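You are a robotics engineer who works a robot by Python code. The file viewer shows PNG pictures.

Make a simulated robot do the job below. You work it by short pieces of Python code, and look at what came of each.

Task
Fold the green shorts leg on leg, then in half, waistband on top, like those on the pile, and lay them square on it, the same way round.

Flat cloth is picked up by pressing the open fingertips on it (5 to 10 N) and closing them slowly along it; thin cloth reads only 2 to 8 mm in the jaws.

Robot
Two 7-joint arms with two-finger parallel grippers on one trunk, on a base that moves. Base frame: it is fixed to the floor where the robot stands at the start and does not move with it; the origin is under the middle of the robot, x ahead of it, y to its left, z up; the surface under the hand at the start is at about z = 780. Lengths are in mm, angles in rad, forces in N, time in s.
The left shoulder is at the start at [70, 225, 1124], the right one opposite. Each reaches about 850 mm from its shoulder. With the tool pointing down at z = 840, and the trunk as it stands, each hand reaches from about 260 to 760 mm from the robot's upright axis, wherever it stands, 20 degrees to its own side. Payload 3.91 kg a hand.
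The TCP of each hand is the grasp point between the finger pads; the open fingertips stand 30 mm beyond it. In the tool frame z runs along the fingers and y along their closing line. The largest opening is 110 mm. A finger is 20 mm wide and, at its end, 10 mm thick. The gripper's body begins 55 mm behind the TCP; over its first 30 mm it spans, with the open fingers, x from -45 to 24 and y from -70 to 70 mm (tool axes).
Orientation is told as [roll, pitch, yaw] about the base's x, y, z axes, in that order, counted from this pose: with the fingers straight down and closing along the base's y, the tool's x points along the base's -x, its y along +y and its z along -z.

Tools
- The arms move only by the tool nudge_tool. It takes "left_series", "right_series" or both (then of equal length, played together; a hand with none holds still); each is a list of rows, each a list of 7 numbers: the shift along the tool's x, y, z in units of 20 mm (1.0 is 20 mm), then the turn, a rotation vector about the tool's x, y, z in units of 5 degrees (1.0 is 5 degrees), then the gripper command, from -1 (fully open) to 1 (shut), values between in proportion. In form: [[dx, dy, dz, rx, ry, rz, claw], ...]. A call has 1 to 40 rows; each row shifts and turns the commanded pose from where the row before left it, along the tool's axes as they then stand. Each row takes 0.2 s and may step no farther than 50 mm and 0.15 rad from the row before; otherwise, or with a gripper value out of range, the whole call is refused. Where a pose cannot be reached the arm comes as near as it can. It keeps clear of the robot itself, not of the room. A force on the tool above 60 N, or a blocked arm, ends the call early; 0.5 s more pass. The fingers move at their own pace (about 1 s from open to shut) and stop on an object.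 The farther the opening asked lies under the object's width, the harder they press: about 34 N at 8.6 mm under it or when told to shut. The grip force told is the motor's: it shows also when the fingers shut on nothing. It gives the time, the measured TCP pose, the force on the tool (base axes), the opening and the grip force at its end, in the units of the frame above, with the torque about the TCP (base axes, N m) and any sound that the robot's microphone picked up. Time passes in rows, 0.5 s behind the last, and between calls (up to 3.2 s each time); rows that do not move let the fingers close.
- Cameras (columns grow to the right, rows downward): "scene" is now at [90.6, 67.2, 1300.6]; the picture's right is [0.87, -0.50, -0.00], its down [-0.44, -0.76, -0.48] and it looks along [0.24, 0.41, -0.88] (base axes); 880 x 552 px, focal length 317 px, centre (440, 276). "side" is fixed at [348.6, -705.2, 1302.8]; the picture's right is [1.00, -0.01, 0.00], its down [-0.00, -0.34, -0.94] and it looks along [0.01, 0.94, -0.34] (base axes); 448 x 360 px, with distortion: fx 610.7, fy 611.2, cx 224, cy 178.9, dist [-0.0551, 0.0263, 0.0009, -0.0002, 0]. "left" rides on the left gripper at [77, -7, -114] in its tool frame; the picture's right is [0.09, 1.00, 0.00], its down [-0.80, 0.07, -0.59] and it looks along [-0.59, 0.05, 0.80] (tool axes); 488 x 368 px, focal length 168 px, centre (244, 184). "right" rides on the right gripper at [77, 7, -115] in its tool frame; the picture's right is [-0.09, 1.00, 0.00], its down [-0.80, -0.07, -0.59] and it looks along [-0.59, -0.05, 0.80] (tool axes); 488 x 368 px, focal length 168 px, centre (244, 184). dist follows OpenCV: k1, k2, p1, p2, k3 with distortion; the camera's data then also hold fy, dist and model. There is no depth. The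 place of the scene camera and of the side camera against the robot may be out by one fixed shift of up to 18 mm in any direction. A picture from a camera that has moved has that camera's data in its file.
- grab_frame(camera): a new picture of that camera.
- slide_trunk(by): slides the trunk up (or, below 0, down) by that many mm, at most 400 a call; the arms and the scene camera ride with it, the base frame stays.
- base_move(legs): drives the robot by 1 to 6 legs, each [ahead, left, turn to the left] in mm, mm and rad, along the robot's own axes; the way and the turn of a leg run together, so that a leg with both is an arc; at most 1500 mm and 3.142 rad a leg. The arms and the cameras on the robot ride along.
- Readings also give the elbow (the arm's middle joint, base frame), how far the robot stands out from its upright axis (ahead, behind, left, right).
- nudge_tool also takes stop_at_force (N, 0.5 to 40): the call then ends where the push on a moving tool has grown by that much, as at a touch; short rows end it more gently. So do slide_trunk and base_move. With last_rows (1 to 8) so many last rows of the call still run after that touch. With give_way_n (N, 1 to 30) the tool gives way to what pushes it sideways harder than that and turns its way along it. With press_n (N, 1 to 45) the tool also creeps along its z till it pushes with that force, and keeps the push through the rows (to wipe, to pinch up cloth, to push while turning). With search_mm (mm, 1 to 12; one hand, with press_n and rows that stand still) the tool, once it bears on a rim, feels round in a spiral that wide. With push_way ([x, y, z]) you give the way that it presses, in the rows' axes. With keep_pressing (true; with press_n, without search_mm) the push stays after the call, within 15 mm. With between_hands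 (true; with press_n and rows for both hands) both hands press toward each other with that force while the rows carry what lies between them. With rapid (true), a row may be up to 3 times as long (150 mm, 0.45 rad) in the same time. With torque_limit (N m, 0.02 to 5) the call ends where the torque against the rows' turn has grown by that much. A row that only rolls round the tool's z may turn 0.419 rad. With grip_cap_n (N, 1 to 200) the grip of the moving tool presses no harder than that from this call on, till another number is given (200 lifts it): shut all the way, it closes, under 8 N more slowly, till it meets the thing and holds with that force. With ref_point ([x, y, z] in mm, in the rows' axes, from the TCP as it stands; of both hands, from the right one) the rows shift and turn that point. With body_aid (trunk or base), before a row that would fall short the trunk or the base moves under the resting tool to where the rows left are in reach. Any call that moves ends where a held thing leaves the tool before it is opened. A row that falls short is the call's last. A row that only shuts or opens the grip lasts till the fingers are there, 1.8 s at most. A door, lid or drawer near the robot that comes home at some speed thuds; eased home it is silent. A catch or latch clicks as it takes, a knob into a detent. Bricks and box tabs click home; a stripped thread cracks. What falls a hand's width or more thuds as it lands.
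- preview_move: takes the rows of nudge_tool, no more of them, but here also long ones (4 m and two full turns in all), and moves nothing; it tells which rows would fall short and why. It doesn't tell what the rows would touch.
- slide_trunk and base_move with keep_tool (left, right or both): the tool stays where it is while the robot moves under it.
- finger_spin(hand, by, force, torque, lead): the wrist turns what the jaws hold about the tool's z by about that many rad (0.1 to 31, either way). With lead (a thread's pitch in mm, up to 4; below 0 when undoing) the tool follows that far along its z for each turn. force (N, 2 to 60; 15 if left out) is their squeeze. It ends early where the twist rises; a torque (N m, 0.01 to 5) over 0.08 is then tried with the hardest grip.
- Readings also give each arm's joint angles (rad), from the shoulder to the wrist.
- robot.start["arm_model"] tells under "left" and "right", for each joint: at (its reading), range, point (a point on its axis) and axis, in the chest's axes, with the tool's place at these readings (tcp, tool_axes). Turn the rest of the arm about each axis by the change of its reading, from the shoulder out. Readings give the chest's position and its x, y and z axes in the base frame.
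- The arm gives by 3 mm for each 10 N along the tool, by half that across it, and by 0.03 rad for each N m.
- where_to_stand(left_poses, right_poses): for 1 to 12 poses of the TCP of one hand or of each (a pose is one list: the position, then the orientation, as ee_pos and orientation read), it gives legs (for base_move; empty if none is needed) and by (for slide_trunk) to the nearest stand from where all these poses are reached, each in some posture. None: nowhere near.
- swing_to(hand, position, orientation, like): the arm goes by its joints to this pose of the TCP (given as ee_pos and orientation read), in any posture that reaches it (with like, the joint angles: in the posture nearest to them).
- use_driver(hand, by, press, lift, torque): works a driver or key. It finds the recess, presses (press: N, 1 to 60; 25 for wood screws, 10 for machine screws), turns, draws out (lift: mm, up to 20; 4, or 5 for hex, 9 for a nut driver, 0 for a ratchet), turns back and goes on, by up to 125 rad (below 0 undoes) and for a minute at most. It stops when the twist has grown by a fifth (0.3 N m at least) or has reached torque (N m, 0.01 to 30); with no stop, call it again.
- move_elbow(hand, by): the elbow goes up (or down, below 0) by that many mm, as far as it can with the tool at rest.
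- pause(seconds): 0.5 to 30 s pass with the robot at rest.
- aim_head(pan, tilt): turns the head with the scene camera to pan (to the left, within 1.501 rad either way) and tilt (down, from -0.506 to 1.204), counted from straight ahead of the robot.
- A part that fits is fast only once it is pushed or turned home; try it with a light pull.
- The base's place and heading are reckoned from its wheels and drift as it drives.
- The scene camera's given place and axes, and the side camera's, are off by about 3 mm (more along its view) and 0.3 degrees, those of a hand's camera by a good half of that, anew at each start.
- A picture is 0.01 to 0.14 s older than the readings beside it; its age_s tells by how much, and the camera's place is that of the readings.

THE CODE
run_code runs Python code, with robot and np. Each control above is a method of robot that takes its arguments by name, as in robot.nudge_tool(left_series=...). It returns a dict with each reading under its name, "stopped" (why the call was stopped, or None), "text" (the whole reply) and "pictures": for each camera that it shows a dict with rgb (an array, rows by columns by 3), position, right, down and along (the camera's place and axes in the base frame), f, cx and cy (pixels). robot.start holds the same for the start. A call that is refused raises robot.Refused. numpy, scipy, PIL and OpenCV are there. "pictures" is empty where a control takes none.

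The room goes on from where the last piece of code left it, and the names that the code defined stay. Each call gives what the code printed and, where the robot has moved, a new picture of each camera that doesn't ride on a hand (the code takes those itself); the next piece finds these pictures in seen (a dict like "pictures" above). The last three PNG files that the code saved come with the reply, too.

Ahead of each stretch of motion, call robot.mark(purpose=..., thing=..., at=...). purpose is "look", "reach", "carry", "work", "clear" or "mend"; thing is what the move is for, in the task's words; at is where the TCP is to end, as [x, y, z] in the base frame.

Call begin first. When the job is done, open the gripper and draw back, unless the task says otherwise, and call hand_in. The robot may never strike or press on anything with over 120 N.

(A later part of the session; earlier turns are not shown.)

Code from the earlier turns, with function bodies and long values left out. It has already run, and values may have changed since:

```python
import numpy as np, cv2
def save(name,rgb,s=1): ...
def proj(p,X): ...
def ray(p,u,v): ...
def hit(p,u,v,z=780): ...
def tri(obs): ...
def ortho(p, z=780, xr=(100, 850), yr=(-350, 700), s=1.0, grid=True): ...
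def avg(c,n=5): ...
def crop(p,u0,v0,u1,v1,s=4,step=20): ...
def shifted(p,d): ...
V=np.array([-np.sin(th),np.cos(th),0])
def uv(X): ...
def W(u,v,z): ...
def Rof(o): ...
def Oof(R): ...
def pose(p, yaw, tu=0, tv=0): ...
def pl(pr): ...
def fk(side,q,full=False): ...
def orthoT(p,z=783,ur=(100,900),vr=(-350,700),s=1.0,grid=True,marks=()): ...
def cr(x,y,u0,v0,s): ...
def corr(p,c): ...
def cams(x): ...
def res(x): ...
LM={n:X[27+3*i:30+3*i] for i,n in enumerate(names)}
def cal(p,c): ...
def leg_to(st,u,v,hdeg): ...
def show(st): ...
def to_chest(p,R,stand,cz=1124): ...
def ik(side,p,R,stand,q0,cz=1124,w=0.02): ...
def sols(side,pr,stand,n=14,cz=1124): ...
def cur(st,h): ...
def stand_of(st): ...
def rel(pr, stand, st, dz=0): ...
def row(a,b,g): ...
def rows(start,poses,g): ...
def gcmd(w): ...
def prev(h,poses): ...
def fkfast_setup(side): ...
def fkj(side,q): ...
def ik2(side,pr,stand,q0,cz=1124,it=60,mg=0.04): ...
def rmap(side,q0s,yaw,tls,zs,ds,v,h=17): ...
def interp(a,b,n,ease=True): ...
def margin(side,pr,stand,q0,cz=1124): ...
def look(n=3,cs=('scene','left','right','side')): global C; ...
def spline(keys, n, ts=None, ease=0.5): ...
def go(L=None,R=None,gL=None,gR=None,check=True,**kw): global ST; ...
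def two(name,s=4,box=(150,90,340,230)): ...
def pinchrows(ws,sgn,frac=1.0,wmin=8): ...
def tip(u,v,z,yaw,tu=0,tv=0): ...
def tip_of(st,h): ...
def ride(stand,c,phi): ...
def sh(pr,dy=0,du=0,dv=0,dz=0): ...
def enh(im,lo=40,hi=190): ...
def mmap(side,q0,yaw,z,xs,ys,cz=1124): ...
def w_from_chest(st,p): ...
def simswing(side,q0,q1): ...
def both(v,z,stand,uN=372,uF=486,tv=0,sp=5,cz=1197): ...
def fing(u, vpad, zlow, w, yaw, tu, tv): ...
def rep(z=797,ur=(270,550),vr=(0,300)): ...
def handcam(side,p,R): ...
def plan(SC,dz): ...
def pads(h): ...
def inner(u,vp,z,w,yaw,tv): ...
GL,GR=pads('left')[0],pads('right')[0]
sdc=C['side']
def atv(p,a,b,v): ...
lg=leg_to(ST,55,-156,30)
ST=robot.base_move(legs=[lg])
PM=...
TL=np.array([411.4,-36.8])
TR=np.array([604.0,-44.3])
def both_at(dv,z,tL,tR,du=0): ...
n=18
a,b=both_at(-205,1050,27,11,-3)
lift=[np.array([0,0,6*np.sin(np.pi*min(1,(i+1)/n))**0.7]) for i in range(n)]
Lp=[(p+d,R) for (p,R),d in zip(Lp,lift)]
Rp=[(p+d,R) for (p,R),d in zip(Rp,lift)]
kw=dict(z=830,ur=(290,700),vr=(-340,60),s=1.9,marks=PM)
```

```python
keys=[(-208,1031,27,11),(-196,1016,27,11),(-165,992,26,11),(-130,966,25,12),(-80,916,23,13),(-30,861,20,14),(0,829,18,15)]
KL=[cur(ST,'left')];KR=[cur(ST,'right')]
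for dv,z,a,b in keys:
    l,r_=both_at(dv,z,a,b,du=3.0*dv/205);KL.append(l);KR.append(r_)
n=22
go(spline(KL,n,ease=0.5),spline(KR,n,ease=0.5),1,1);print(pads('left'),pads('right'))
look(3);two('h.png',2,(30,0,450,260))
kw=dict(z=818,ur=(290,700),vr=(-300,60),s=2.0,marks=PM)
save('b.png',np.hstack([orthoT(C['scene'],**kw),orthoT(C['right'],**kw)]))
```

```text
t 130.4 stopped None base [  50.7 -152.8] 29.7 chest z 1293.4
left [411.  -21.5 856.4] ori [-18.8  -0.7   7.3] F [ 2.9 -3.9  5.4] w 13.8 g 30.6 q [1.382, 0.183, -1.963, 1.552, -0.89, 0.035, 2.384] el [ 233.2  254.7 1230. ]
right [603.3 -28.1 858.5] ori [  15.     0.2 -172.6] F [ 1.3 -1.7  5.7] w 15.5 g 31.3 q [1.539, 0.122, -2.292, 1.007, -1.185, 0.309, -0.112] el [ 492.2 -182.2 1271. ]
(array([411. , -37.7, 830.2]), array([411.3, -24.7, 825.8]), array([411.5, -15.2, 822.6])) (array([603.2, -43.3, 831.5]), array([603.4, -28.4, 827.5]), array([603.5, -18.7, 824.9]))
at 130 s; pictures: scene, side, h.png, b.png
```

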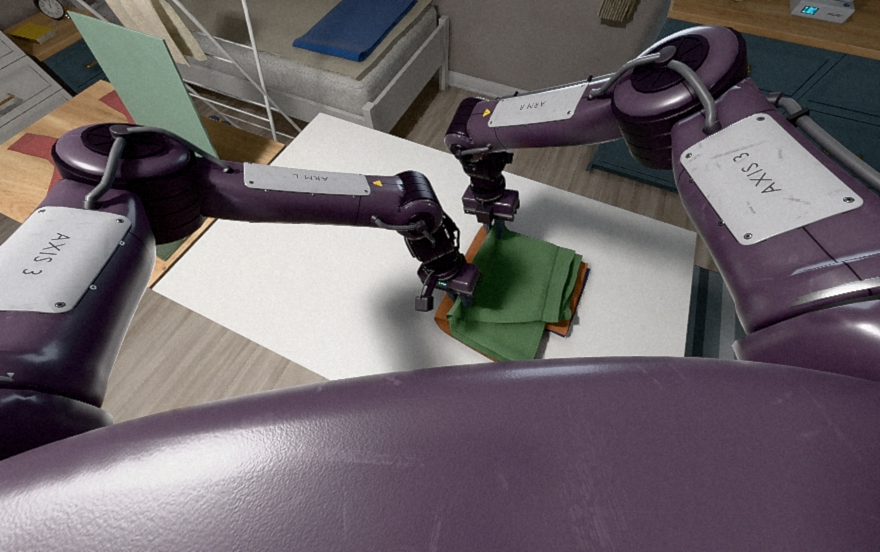

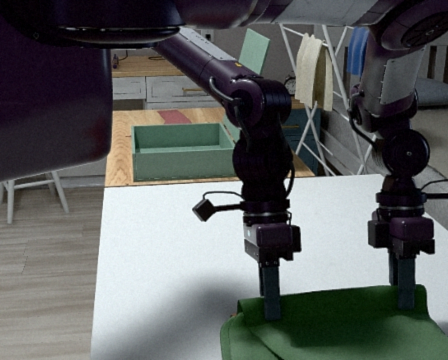

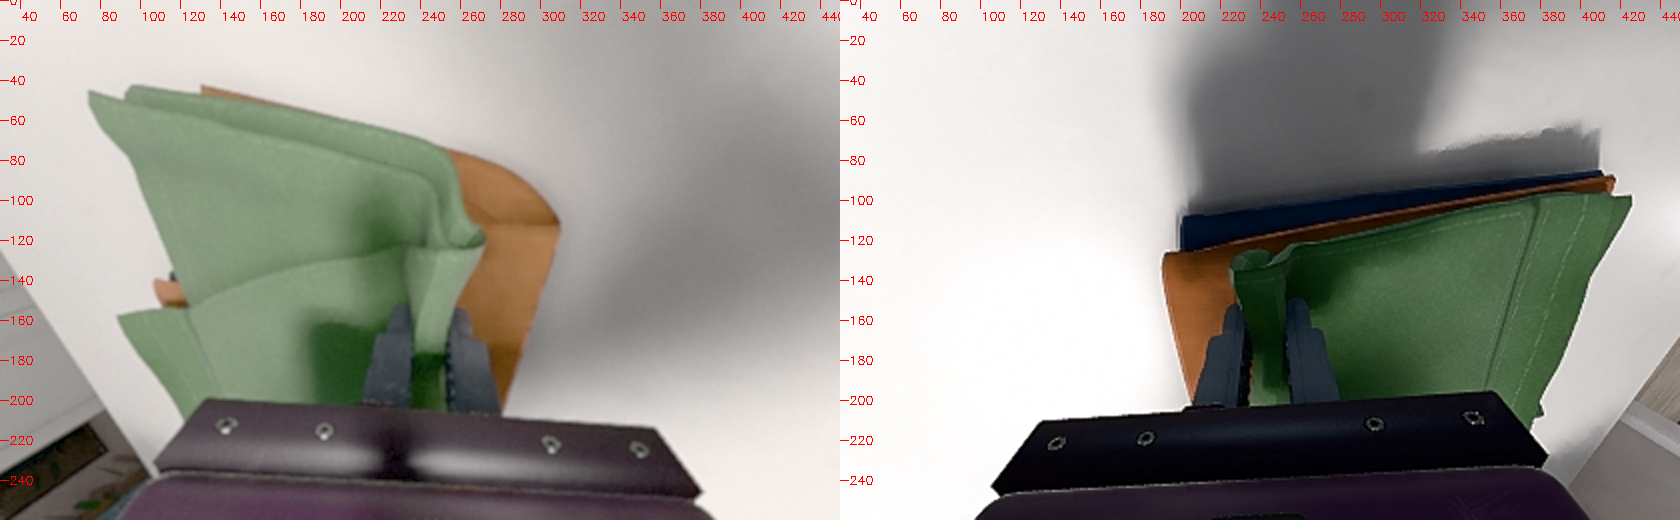

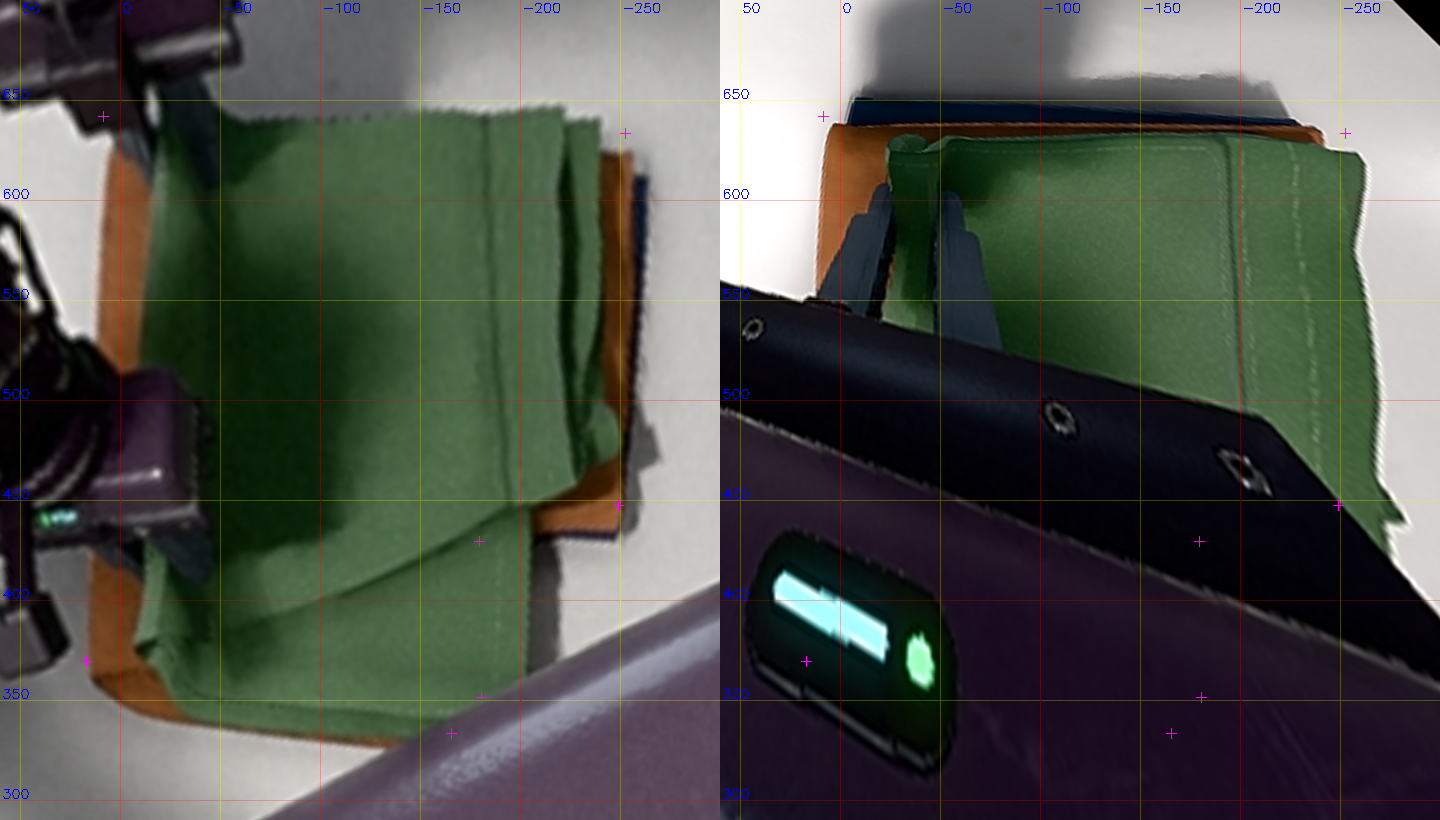

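```python
a=pads('left')[0];b=pads('right')[0]
ws=[22,32,44,56,66,70,70];tl=[15.5,13,10.5,8.5,7.5,7,7];tr=[14,12.5,10.5,8.5,7.5,7,7];dz=[0.5,1,1,1.5,2,2,2]
Lp=[inner(a[0],a[1],a[2]+d,w,-0.9,t) for w,t,d in zip(ws,tl,dz)];Rp=[inner(b[0],b[1],b[2]+d,w,-180.9,t) for w,t,d in zip(ws,tr,dz)]
robot.mark(purpose="clear",thing="folded green shorts on the pile",at=[float(x) for x in Rp[-1][0]])
go(Lp,Rp,[gcmd(w) for w in ws],[gcmd(w) for w in ws]);print(pads('left'),pads('right'))
look(3);two('h.png',2,(30,0,450,260));save('a.png',crop(C['side'],200,240,448,360,5))
save('b.png',np.hstack([orthoT(C['scene'],**kw),orthoT(C['right'],**kw)]))
```

```text
t 132.7 stopped None base [  50.7 -152.8] 29.7 chest z 1293.4
left [411.2   1.1 856.2] ori [-6.5  0.4  7.4] F [3.1 1.2 0.3] w 69.5 g 0.0 q [1.447, 0.084, -2.011, 1.531, -1.028, -0.037, 2.484] el [ 252.2  231.8 1248. ]
right [604.2  -5.3 856.5] ori [   6.9    0.2 -172.9] F [ 0.8 -0.8 -0.1] w 70.2 g 0.0 q [1.543, 0.197, -2.229, 1.08, -1.077, 0.253, -0.086] el [ 500.6 -201.5 1273. ]
(array([410.5, -36.8, 830.3]), array([411.3,  32.2, 822.5]), array([411.4,  42.2, 821.3])) (array([603.6, -43.7, 830.9]), array([604.8,  26. , 822.5]), array([605. ,  35.9, 821.3]))
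at 133 s; pictures: scene, side, h.png, a.png, b.png
```

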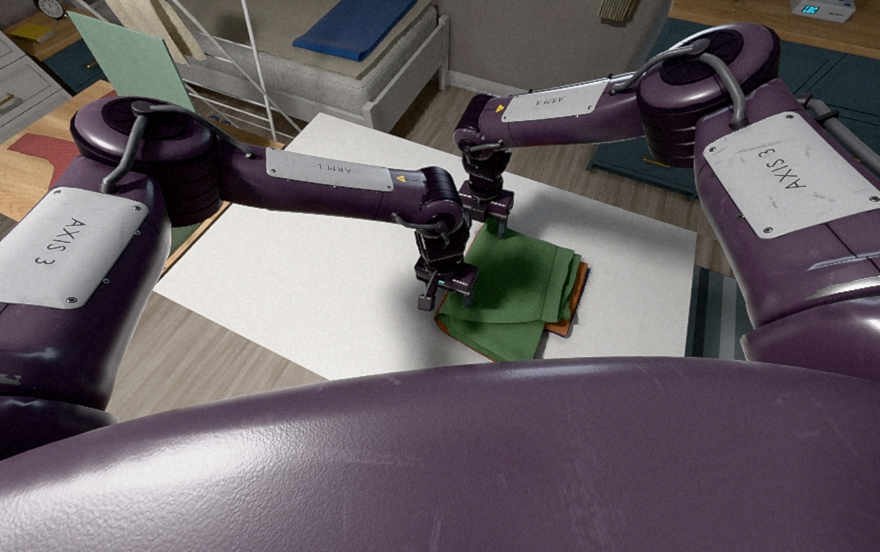

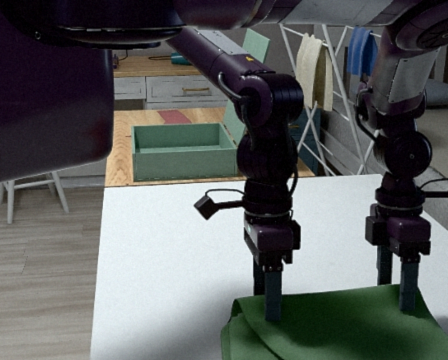

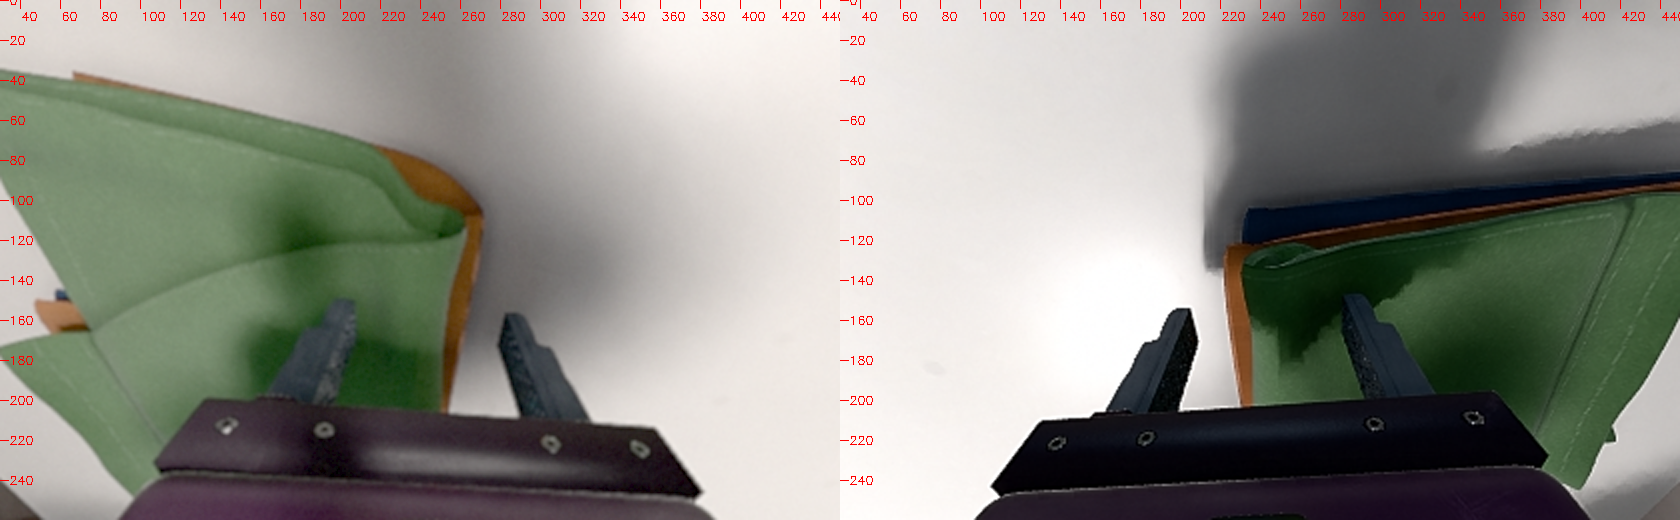

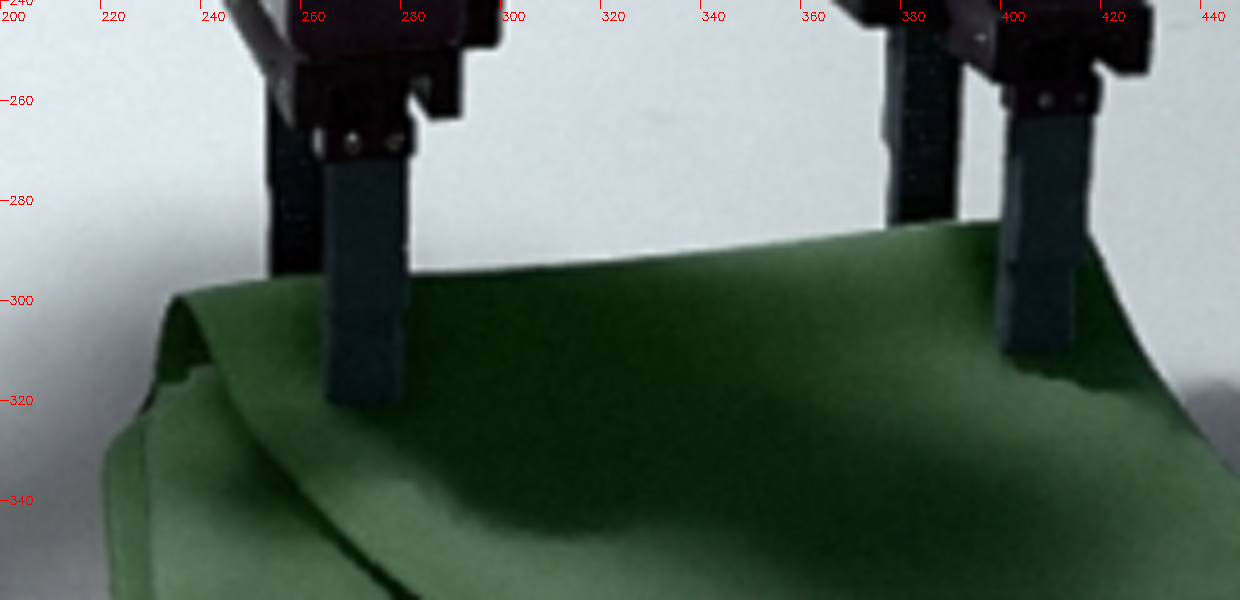

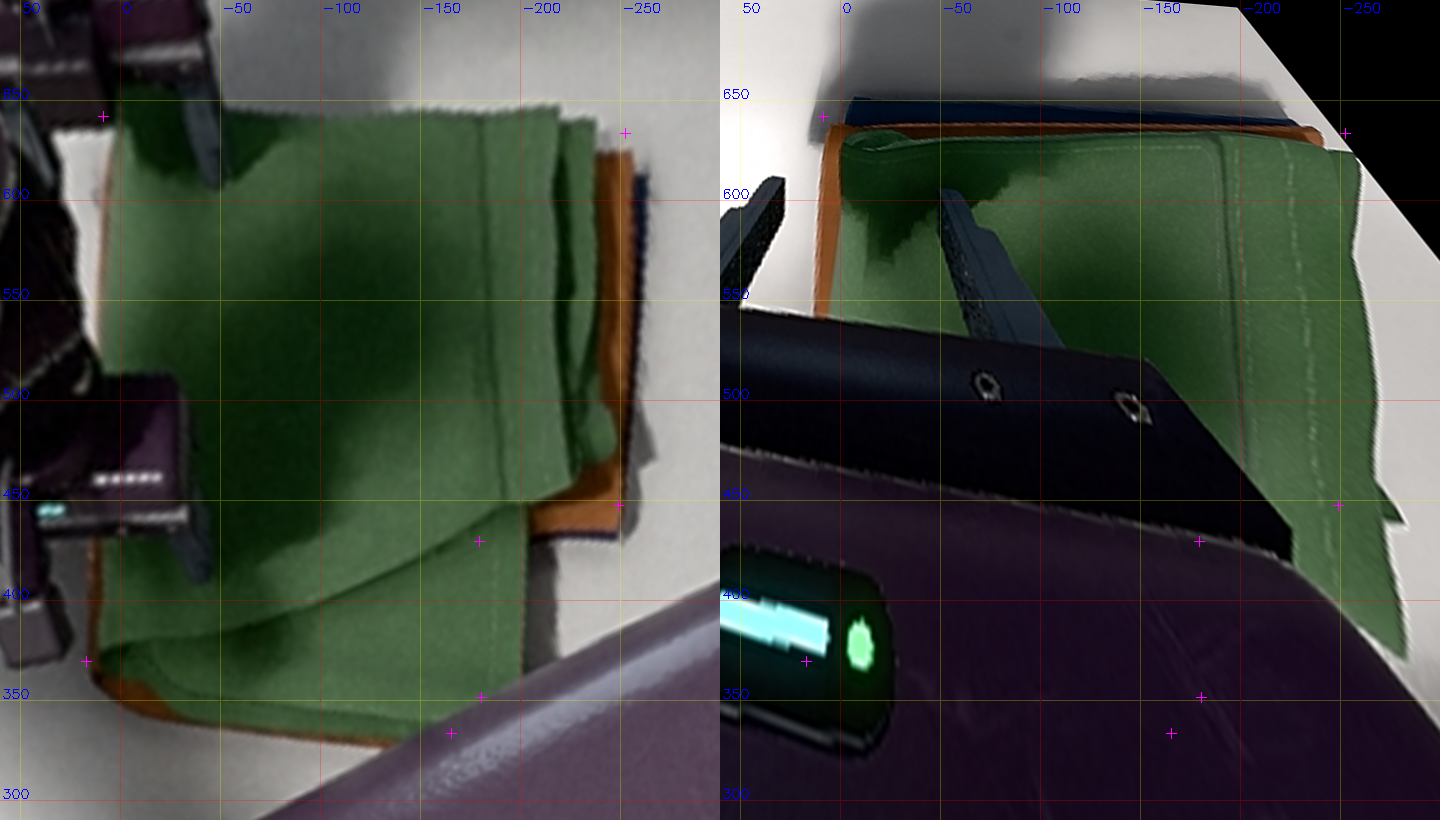

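```python
n=7
Lp=spline([cur(ST,'left'),sh(cur(ST,'left'),0,0,0,85)],n,ease=0.8);Rp=spline([cur(ST,'right'),sh(cur(ST,'right'),0,0,0,85)],n,ease=0.8)
robot.mark(purpose="clear",thing="folded green shorts on the pile",at=[float(x) for x in Rp[-1][0]])
gs=[gcmd(w) for w in [70,70,70,78,88,98,106]]
go(Lp,Rp,gs,gs)
look(6);two('h.png',2,(0,0,488,260));save('a.png',crop(C['scene'],420,205,610,375,6))
save('b.png',crop(C['side'],200,240,448,360,5))
```

```text
t 135.0 stopped None base [  50.7 -152.8] 29.7 chest z 1293.1
left [4.117e+02 5.000e-01 9.414e+02] ori [-6.4  0.   7.4] F [-0.7 -0.4 -0.4] w 105.6 g 0.1 q [1.597, 0.141, -1.887, 1.689, -1.162, 0.044, 2.583] el [ 246.4  247.8 1295. ]
right [604.3  -5.9 941.6] ori [ 6.700e+00 -1.000e-01 -1.728e+02] F [ 1.5 -1.4 -0.2] w 106.4 g 0.1 q [1.716, 0.279, -2.155, 1.246, -1.21, 0.29, -0.072] el [ 507.4 -224.7 1325. ]
at 135 s; pictures: scene, side, h.png, a.png, b.png
```

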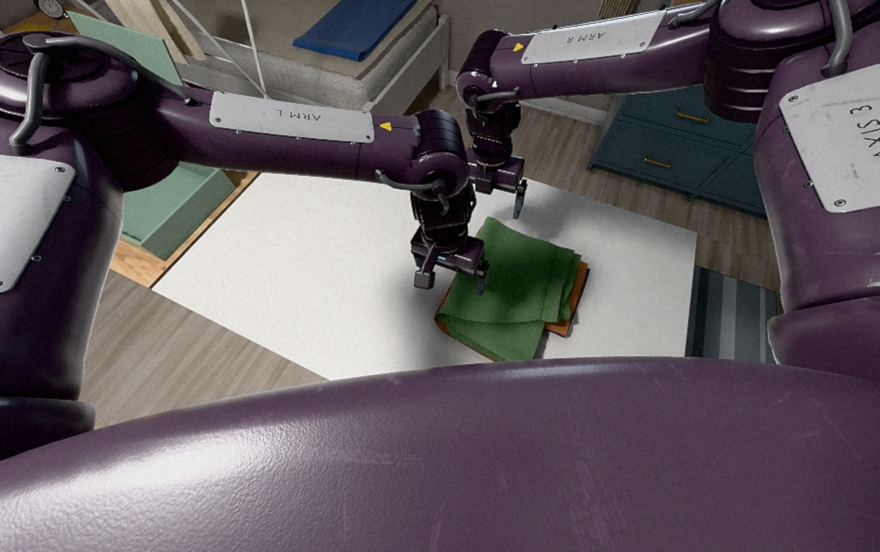

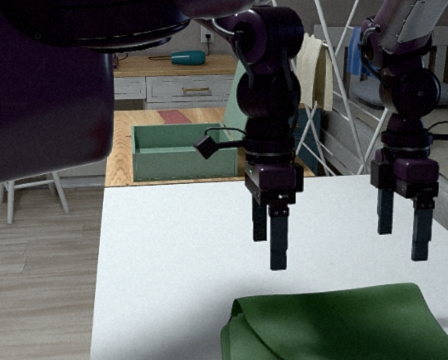

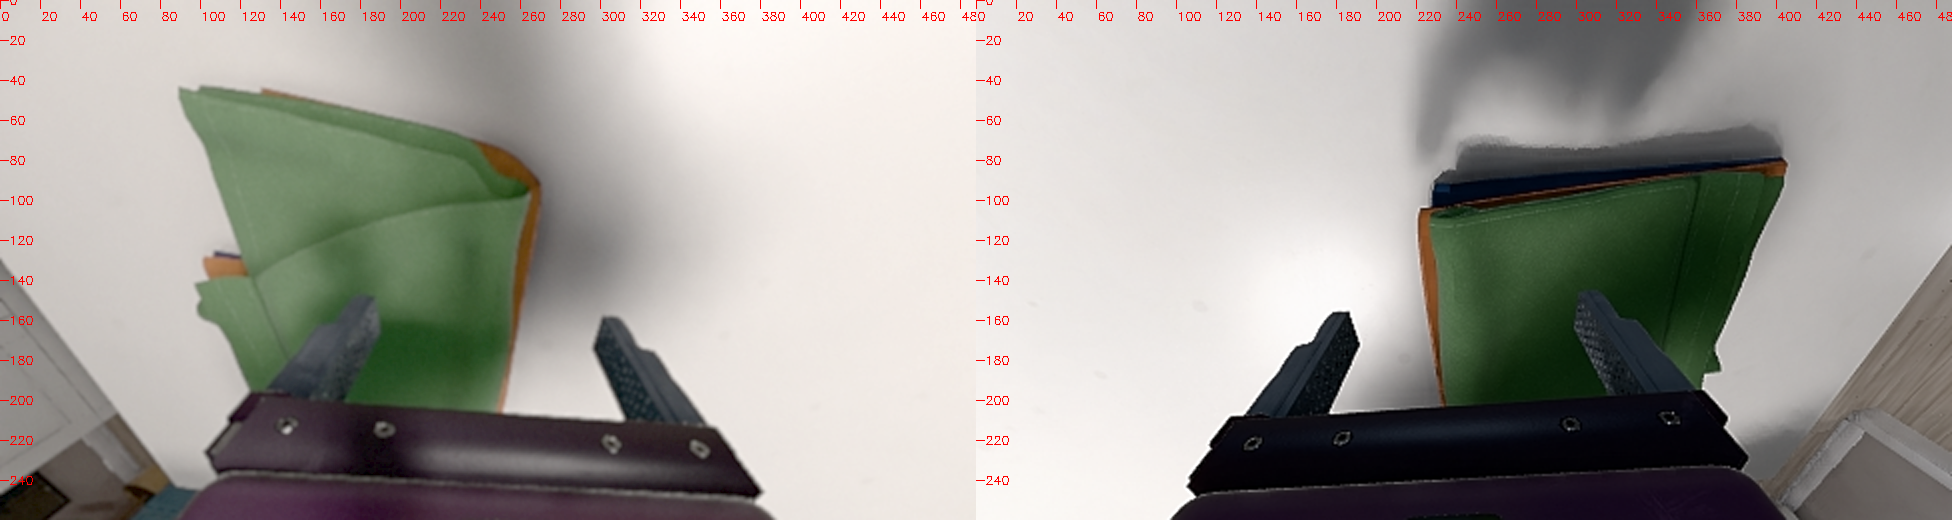

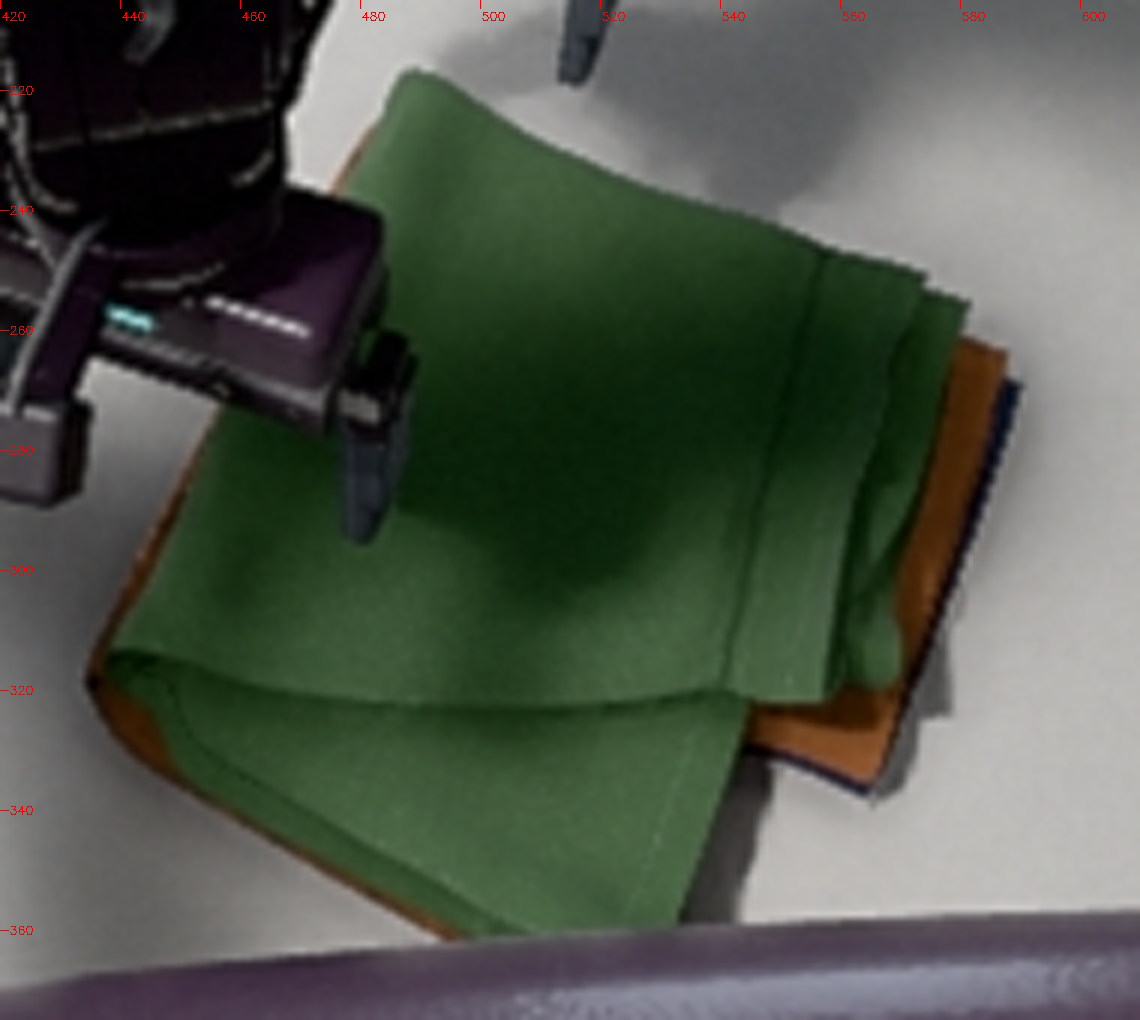

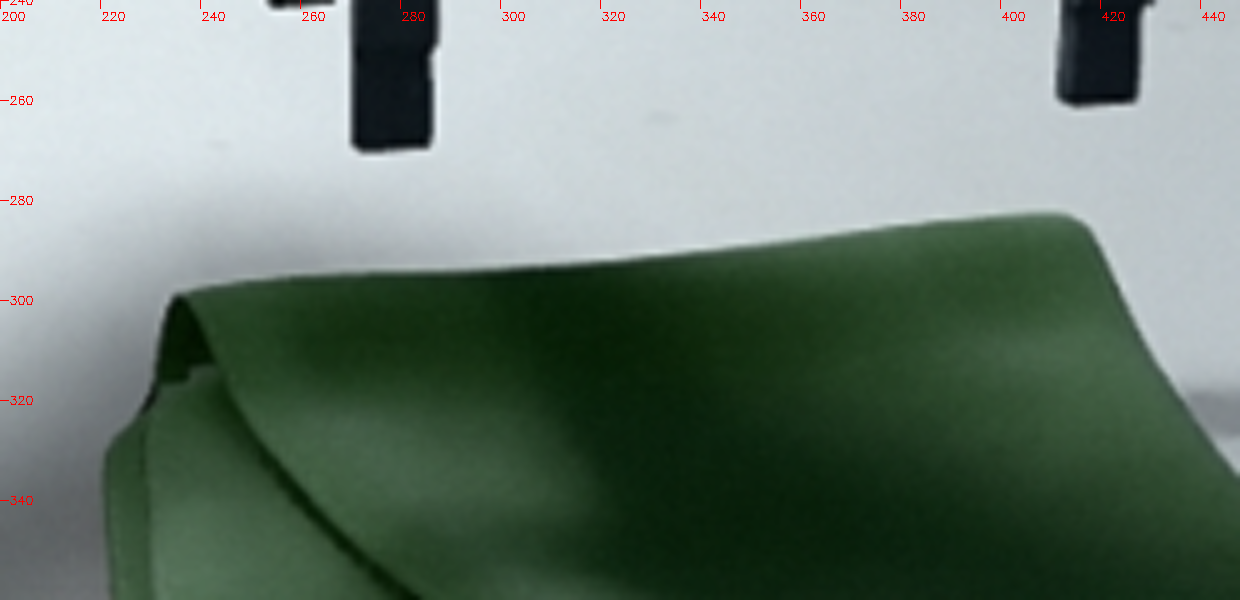

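```python
def T(**k):
    X,e=tri([(C[c],*p) for c,p in k.items()]);return uv(X),np.abs(e).max()
print('green waist near top',T(scene=(557.7,322.2),left=(98,141),right=(371.5,185.5)))
print('green waist far top',T(scene=(574.5,250.5),right=(403.5,87)))
print('green fold near',T(scene=(438,314),left=(263.5,97),side=(236,299)))
print('green fold far',T(scene=(489,216.5),right=(229,110),side=(412,283)))
print('pile waist near',T(scene=(566,335.5),left=(101.5,128.5)))
print('pile waist far',T(scene=(587.8,263.5),right=(404.5,81)))
print('pile fold near',T(scene=(434.5,318.5),left=(269.5,92)))
print('pile fold far',uv(hit(C['right'],221,104.5,810)))
print('green hem near',uv(hit(C['left'],88.5,43,815)),uv(hit(C['left'],99,42.5,805)))
save('a.png',enh(crop(C['right'],200,60,430,210,5),0,170));save('b.png',crop(C['left'],70,25,290,210,5))
```

```text
green waist near top (array([ 458. , -238.7,  828.8]), np.float64(7.2))
green waist far top (array([ 631.8, -216.6,  842.4]), np.float64(3.5))
green fold near (array([369.1,   7.3, 838.1]), np.float64(3.7))
green fold far (array([635.9,  -3.7, 848.9]), np.float64(1.0))
pile waist near (array([ 442.9, -253.6,  804.2]), np.float64(0.2))
pile waist far (array([ 633. , -257.6,  805.4]), np.float64(1.1))
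pile fold near (array([364.5,  14.7, 805.6]), np.float64(0.5))
pile fold far [635.9   6.5 810. ]
green hem near [ 331.5 -210.9  815. ] [ 329.9 -205.3  805. ]
at 135 s; pictures: a.png, b.png
```

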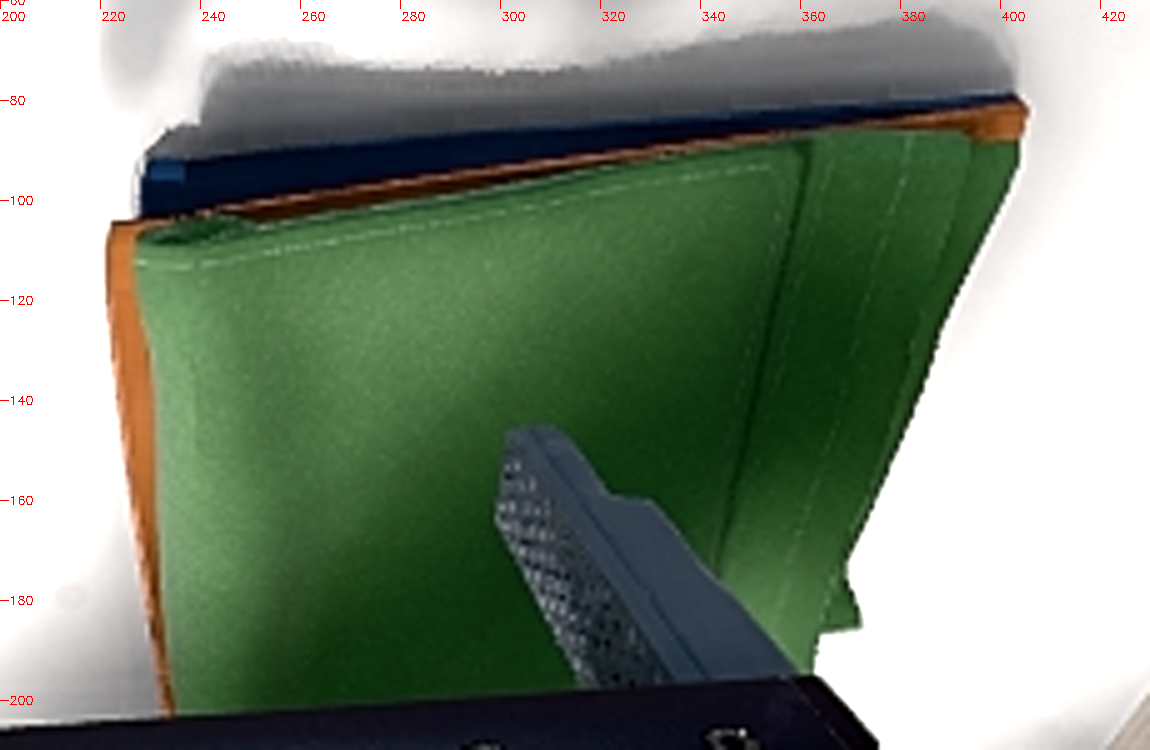

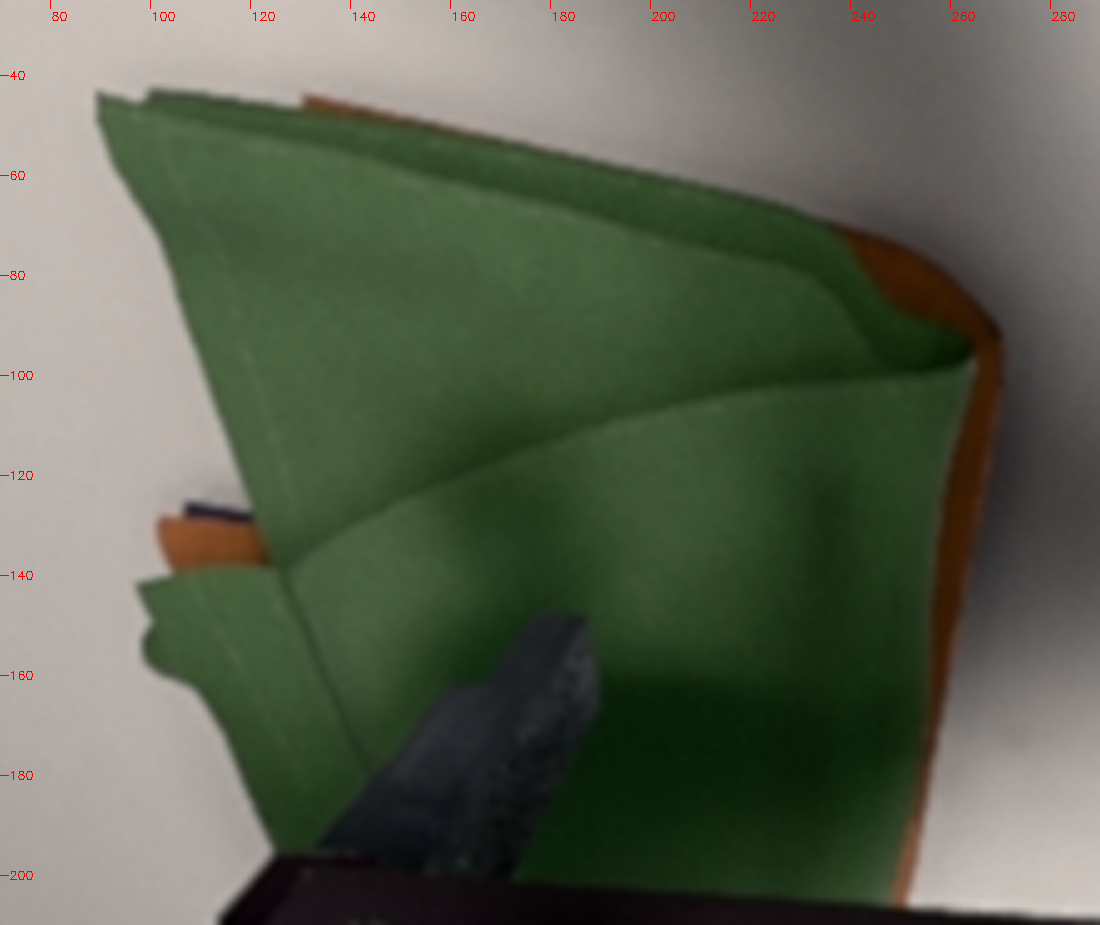

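```python
n=8
Lp=spline([cur(ST,'left'),sh(cur(ST,'left'),0,-100,130,70)],n,ease=0.9);Rp=spline([cur(ST,'right'),sh(cur(ST,'right'),0,-90,100,80)],n,ease=0.9)
robot.mark(purpose="clear",thing="folded green shorts on the pile",at=[float(x) for x in Rp[-1][0]])
go(Lp,Rp,-1,-1)
look(5);save('a.png',crop(C['scene'],410,195,620,375,5))
```

```text
t 137.7 stopped None base [  50.7 -152.8] 29.7 chest z 1293.2
left [ 311.9  130.9 1011.4] ori [-6.5  0.1  7.4] F [2.9 0.2 1.4] w 109.7 g 0.1 q [1.794, 0.719, -1.883, 2.155, -1.255, 0.119, 2.463] el [ 110.  354. 1340.]
right [ 513.8   95.6 1020.4] ori [ 7.200e+00  1.000e-01 -1.727e+02] F [ 2.  -0.3  0.4] w 110.0 g 0.1 q [1.874, -0.012, -2.108, 1.236, -1.288, 0.48, 0.164] el [ 462.4 -150.7 1373. ]
at 138 s; pictures: scene, side, a.png
```

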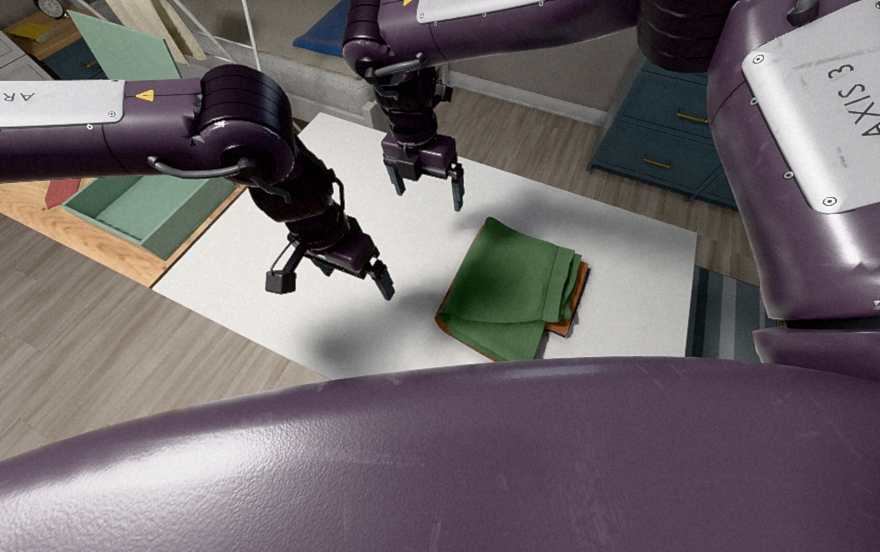

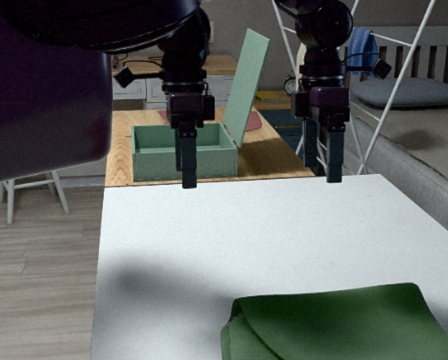

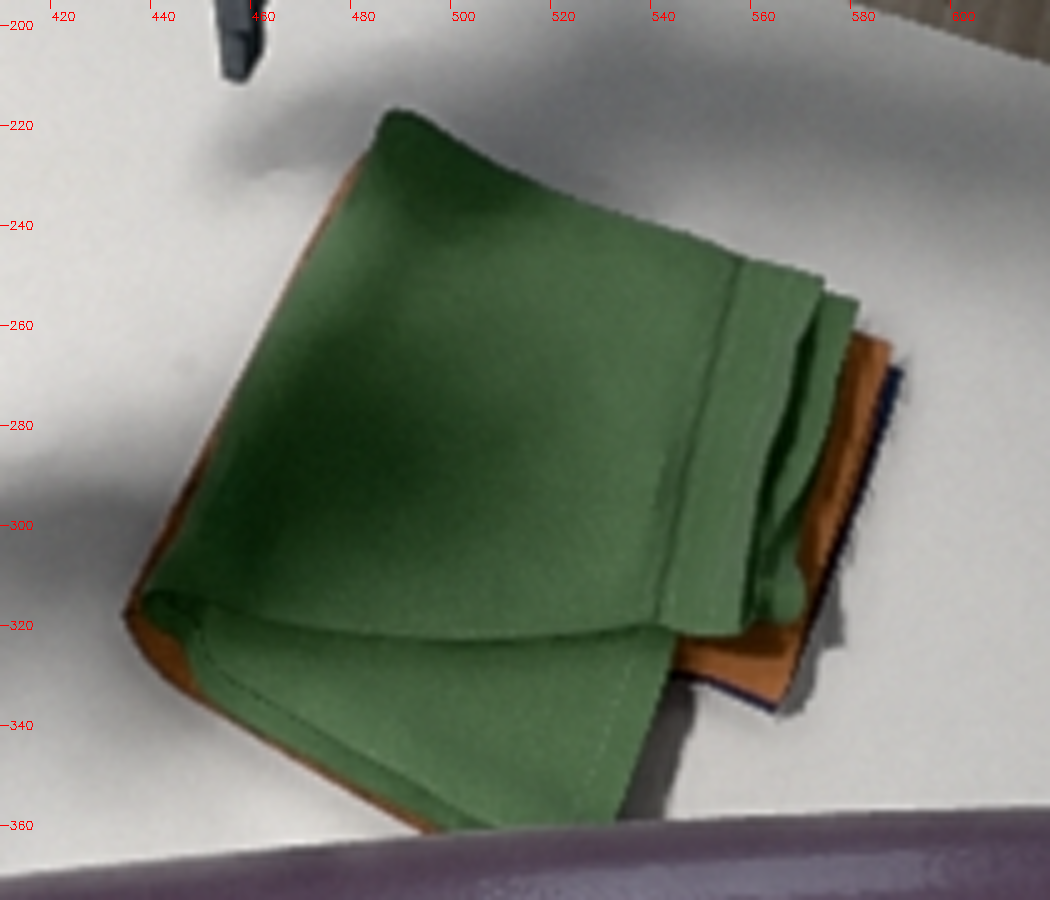

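Request:
hand_in()

```text
Handed in.
```

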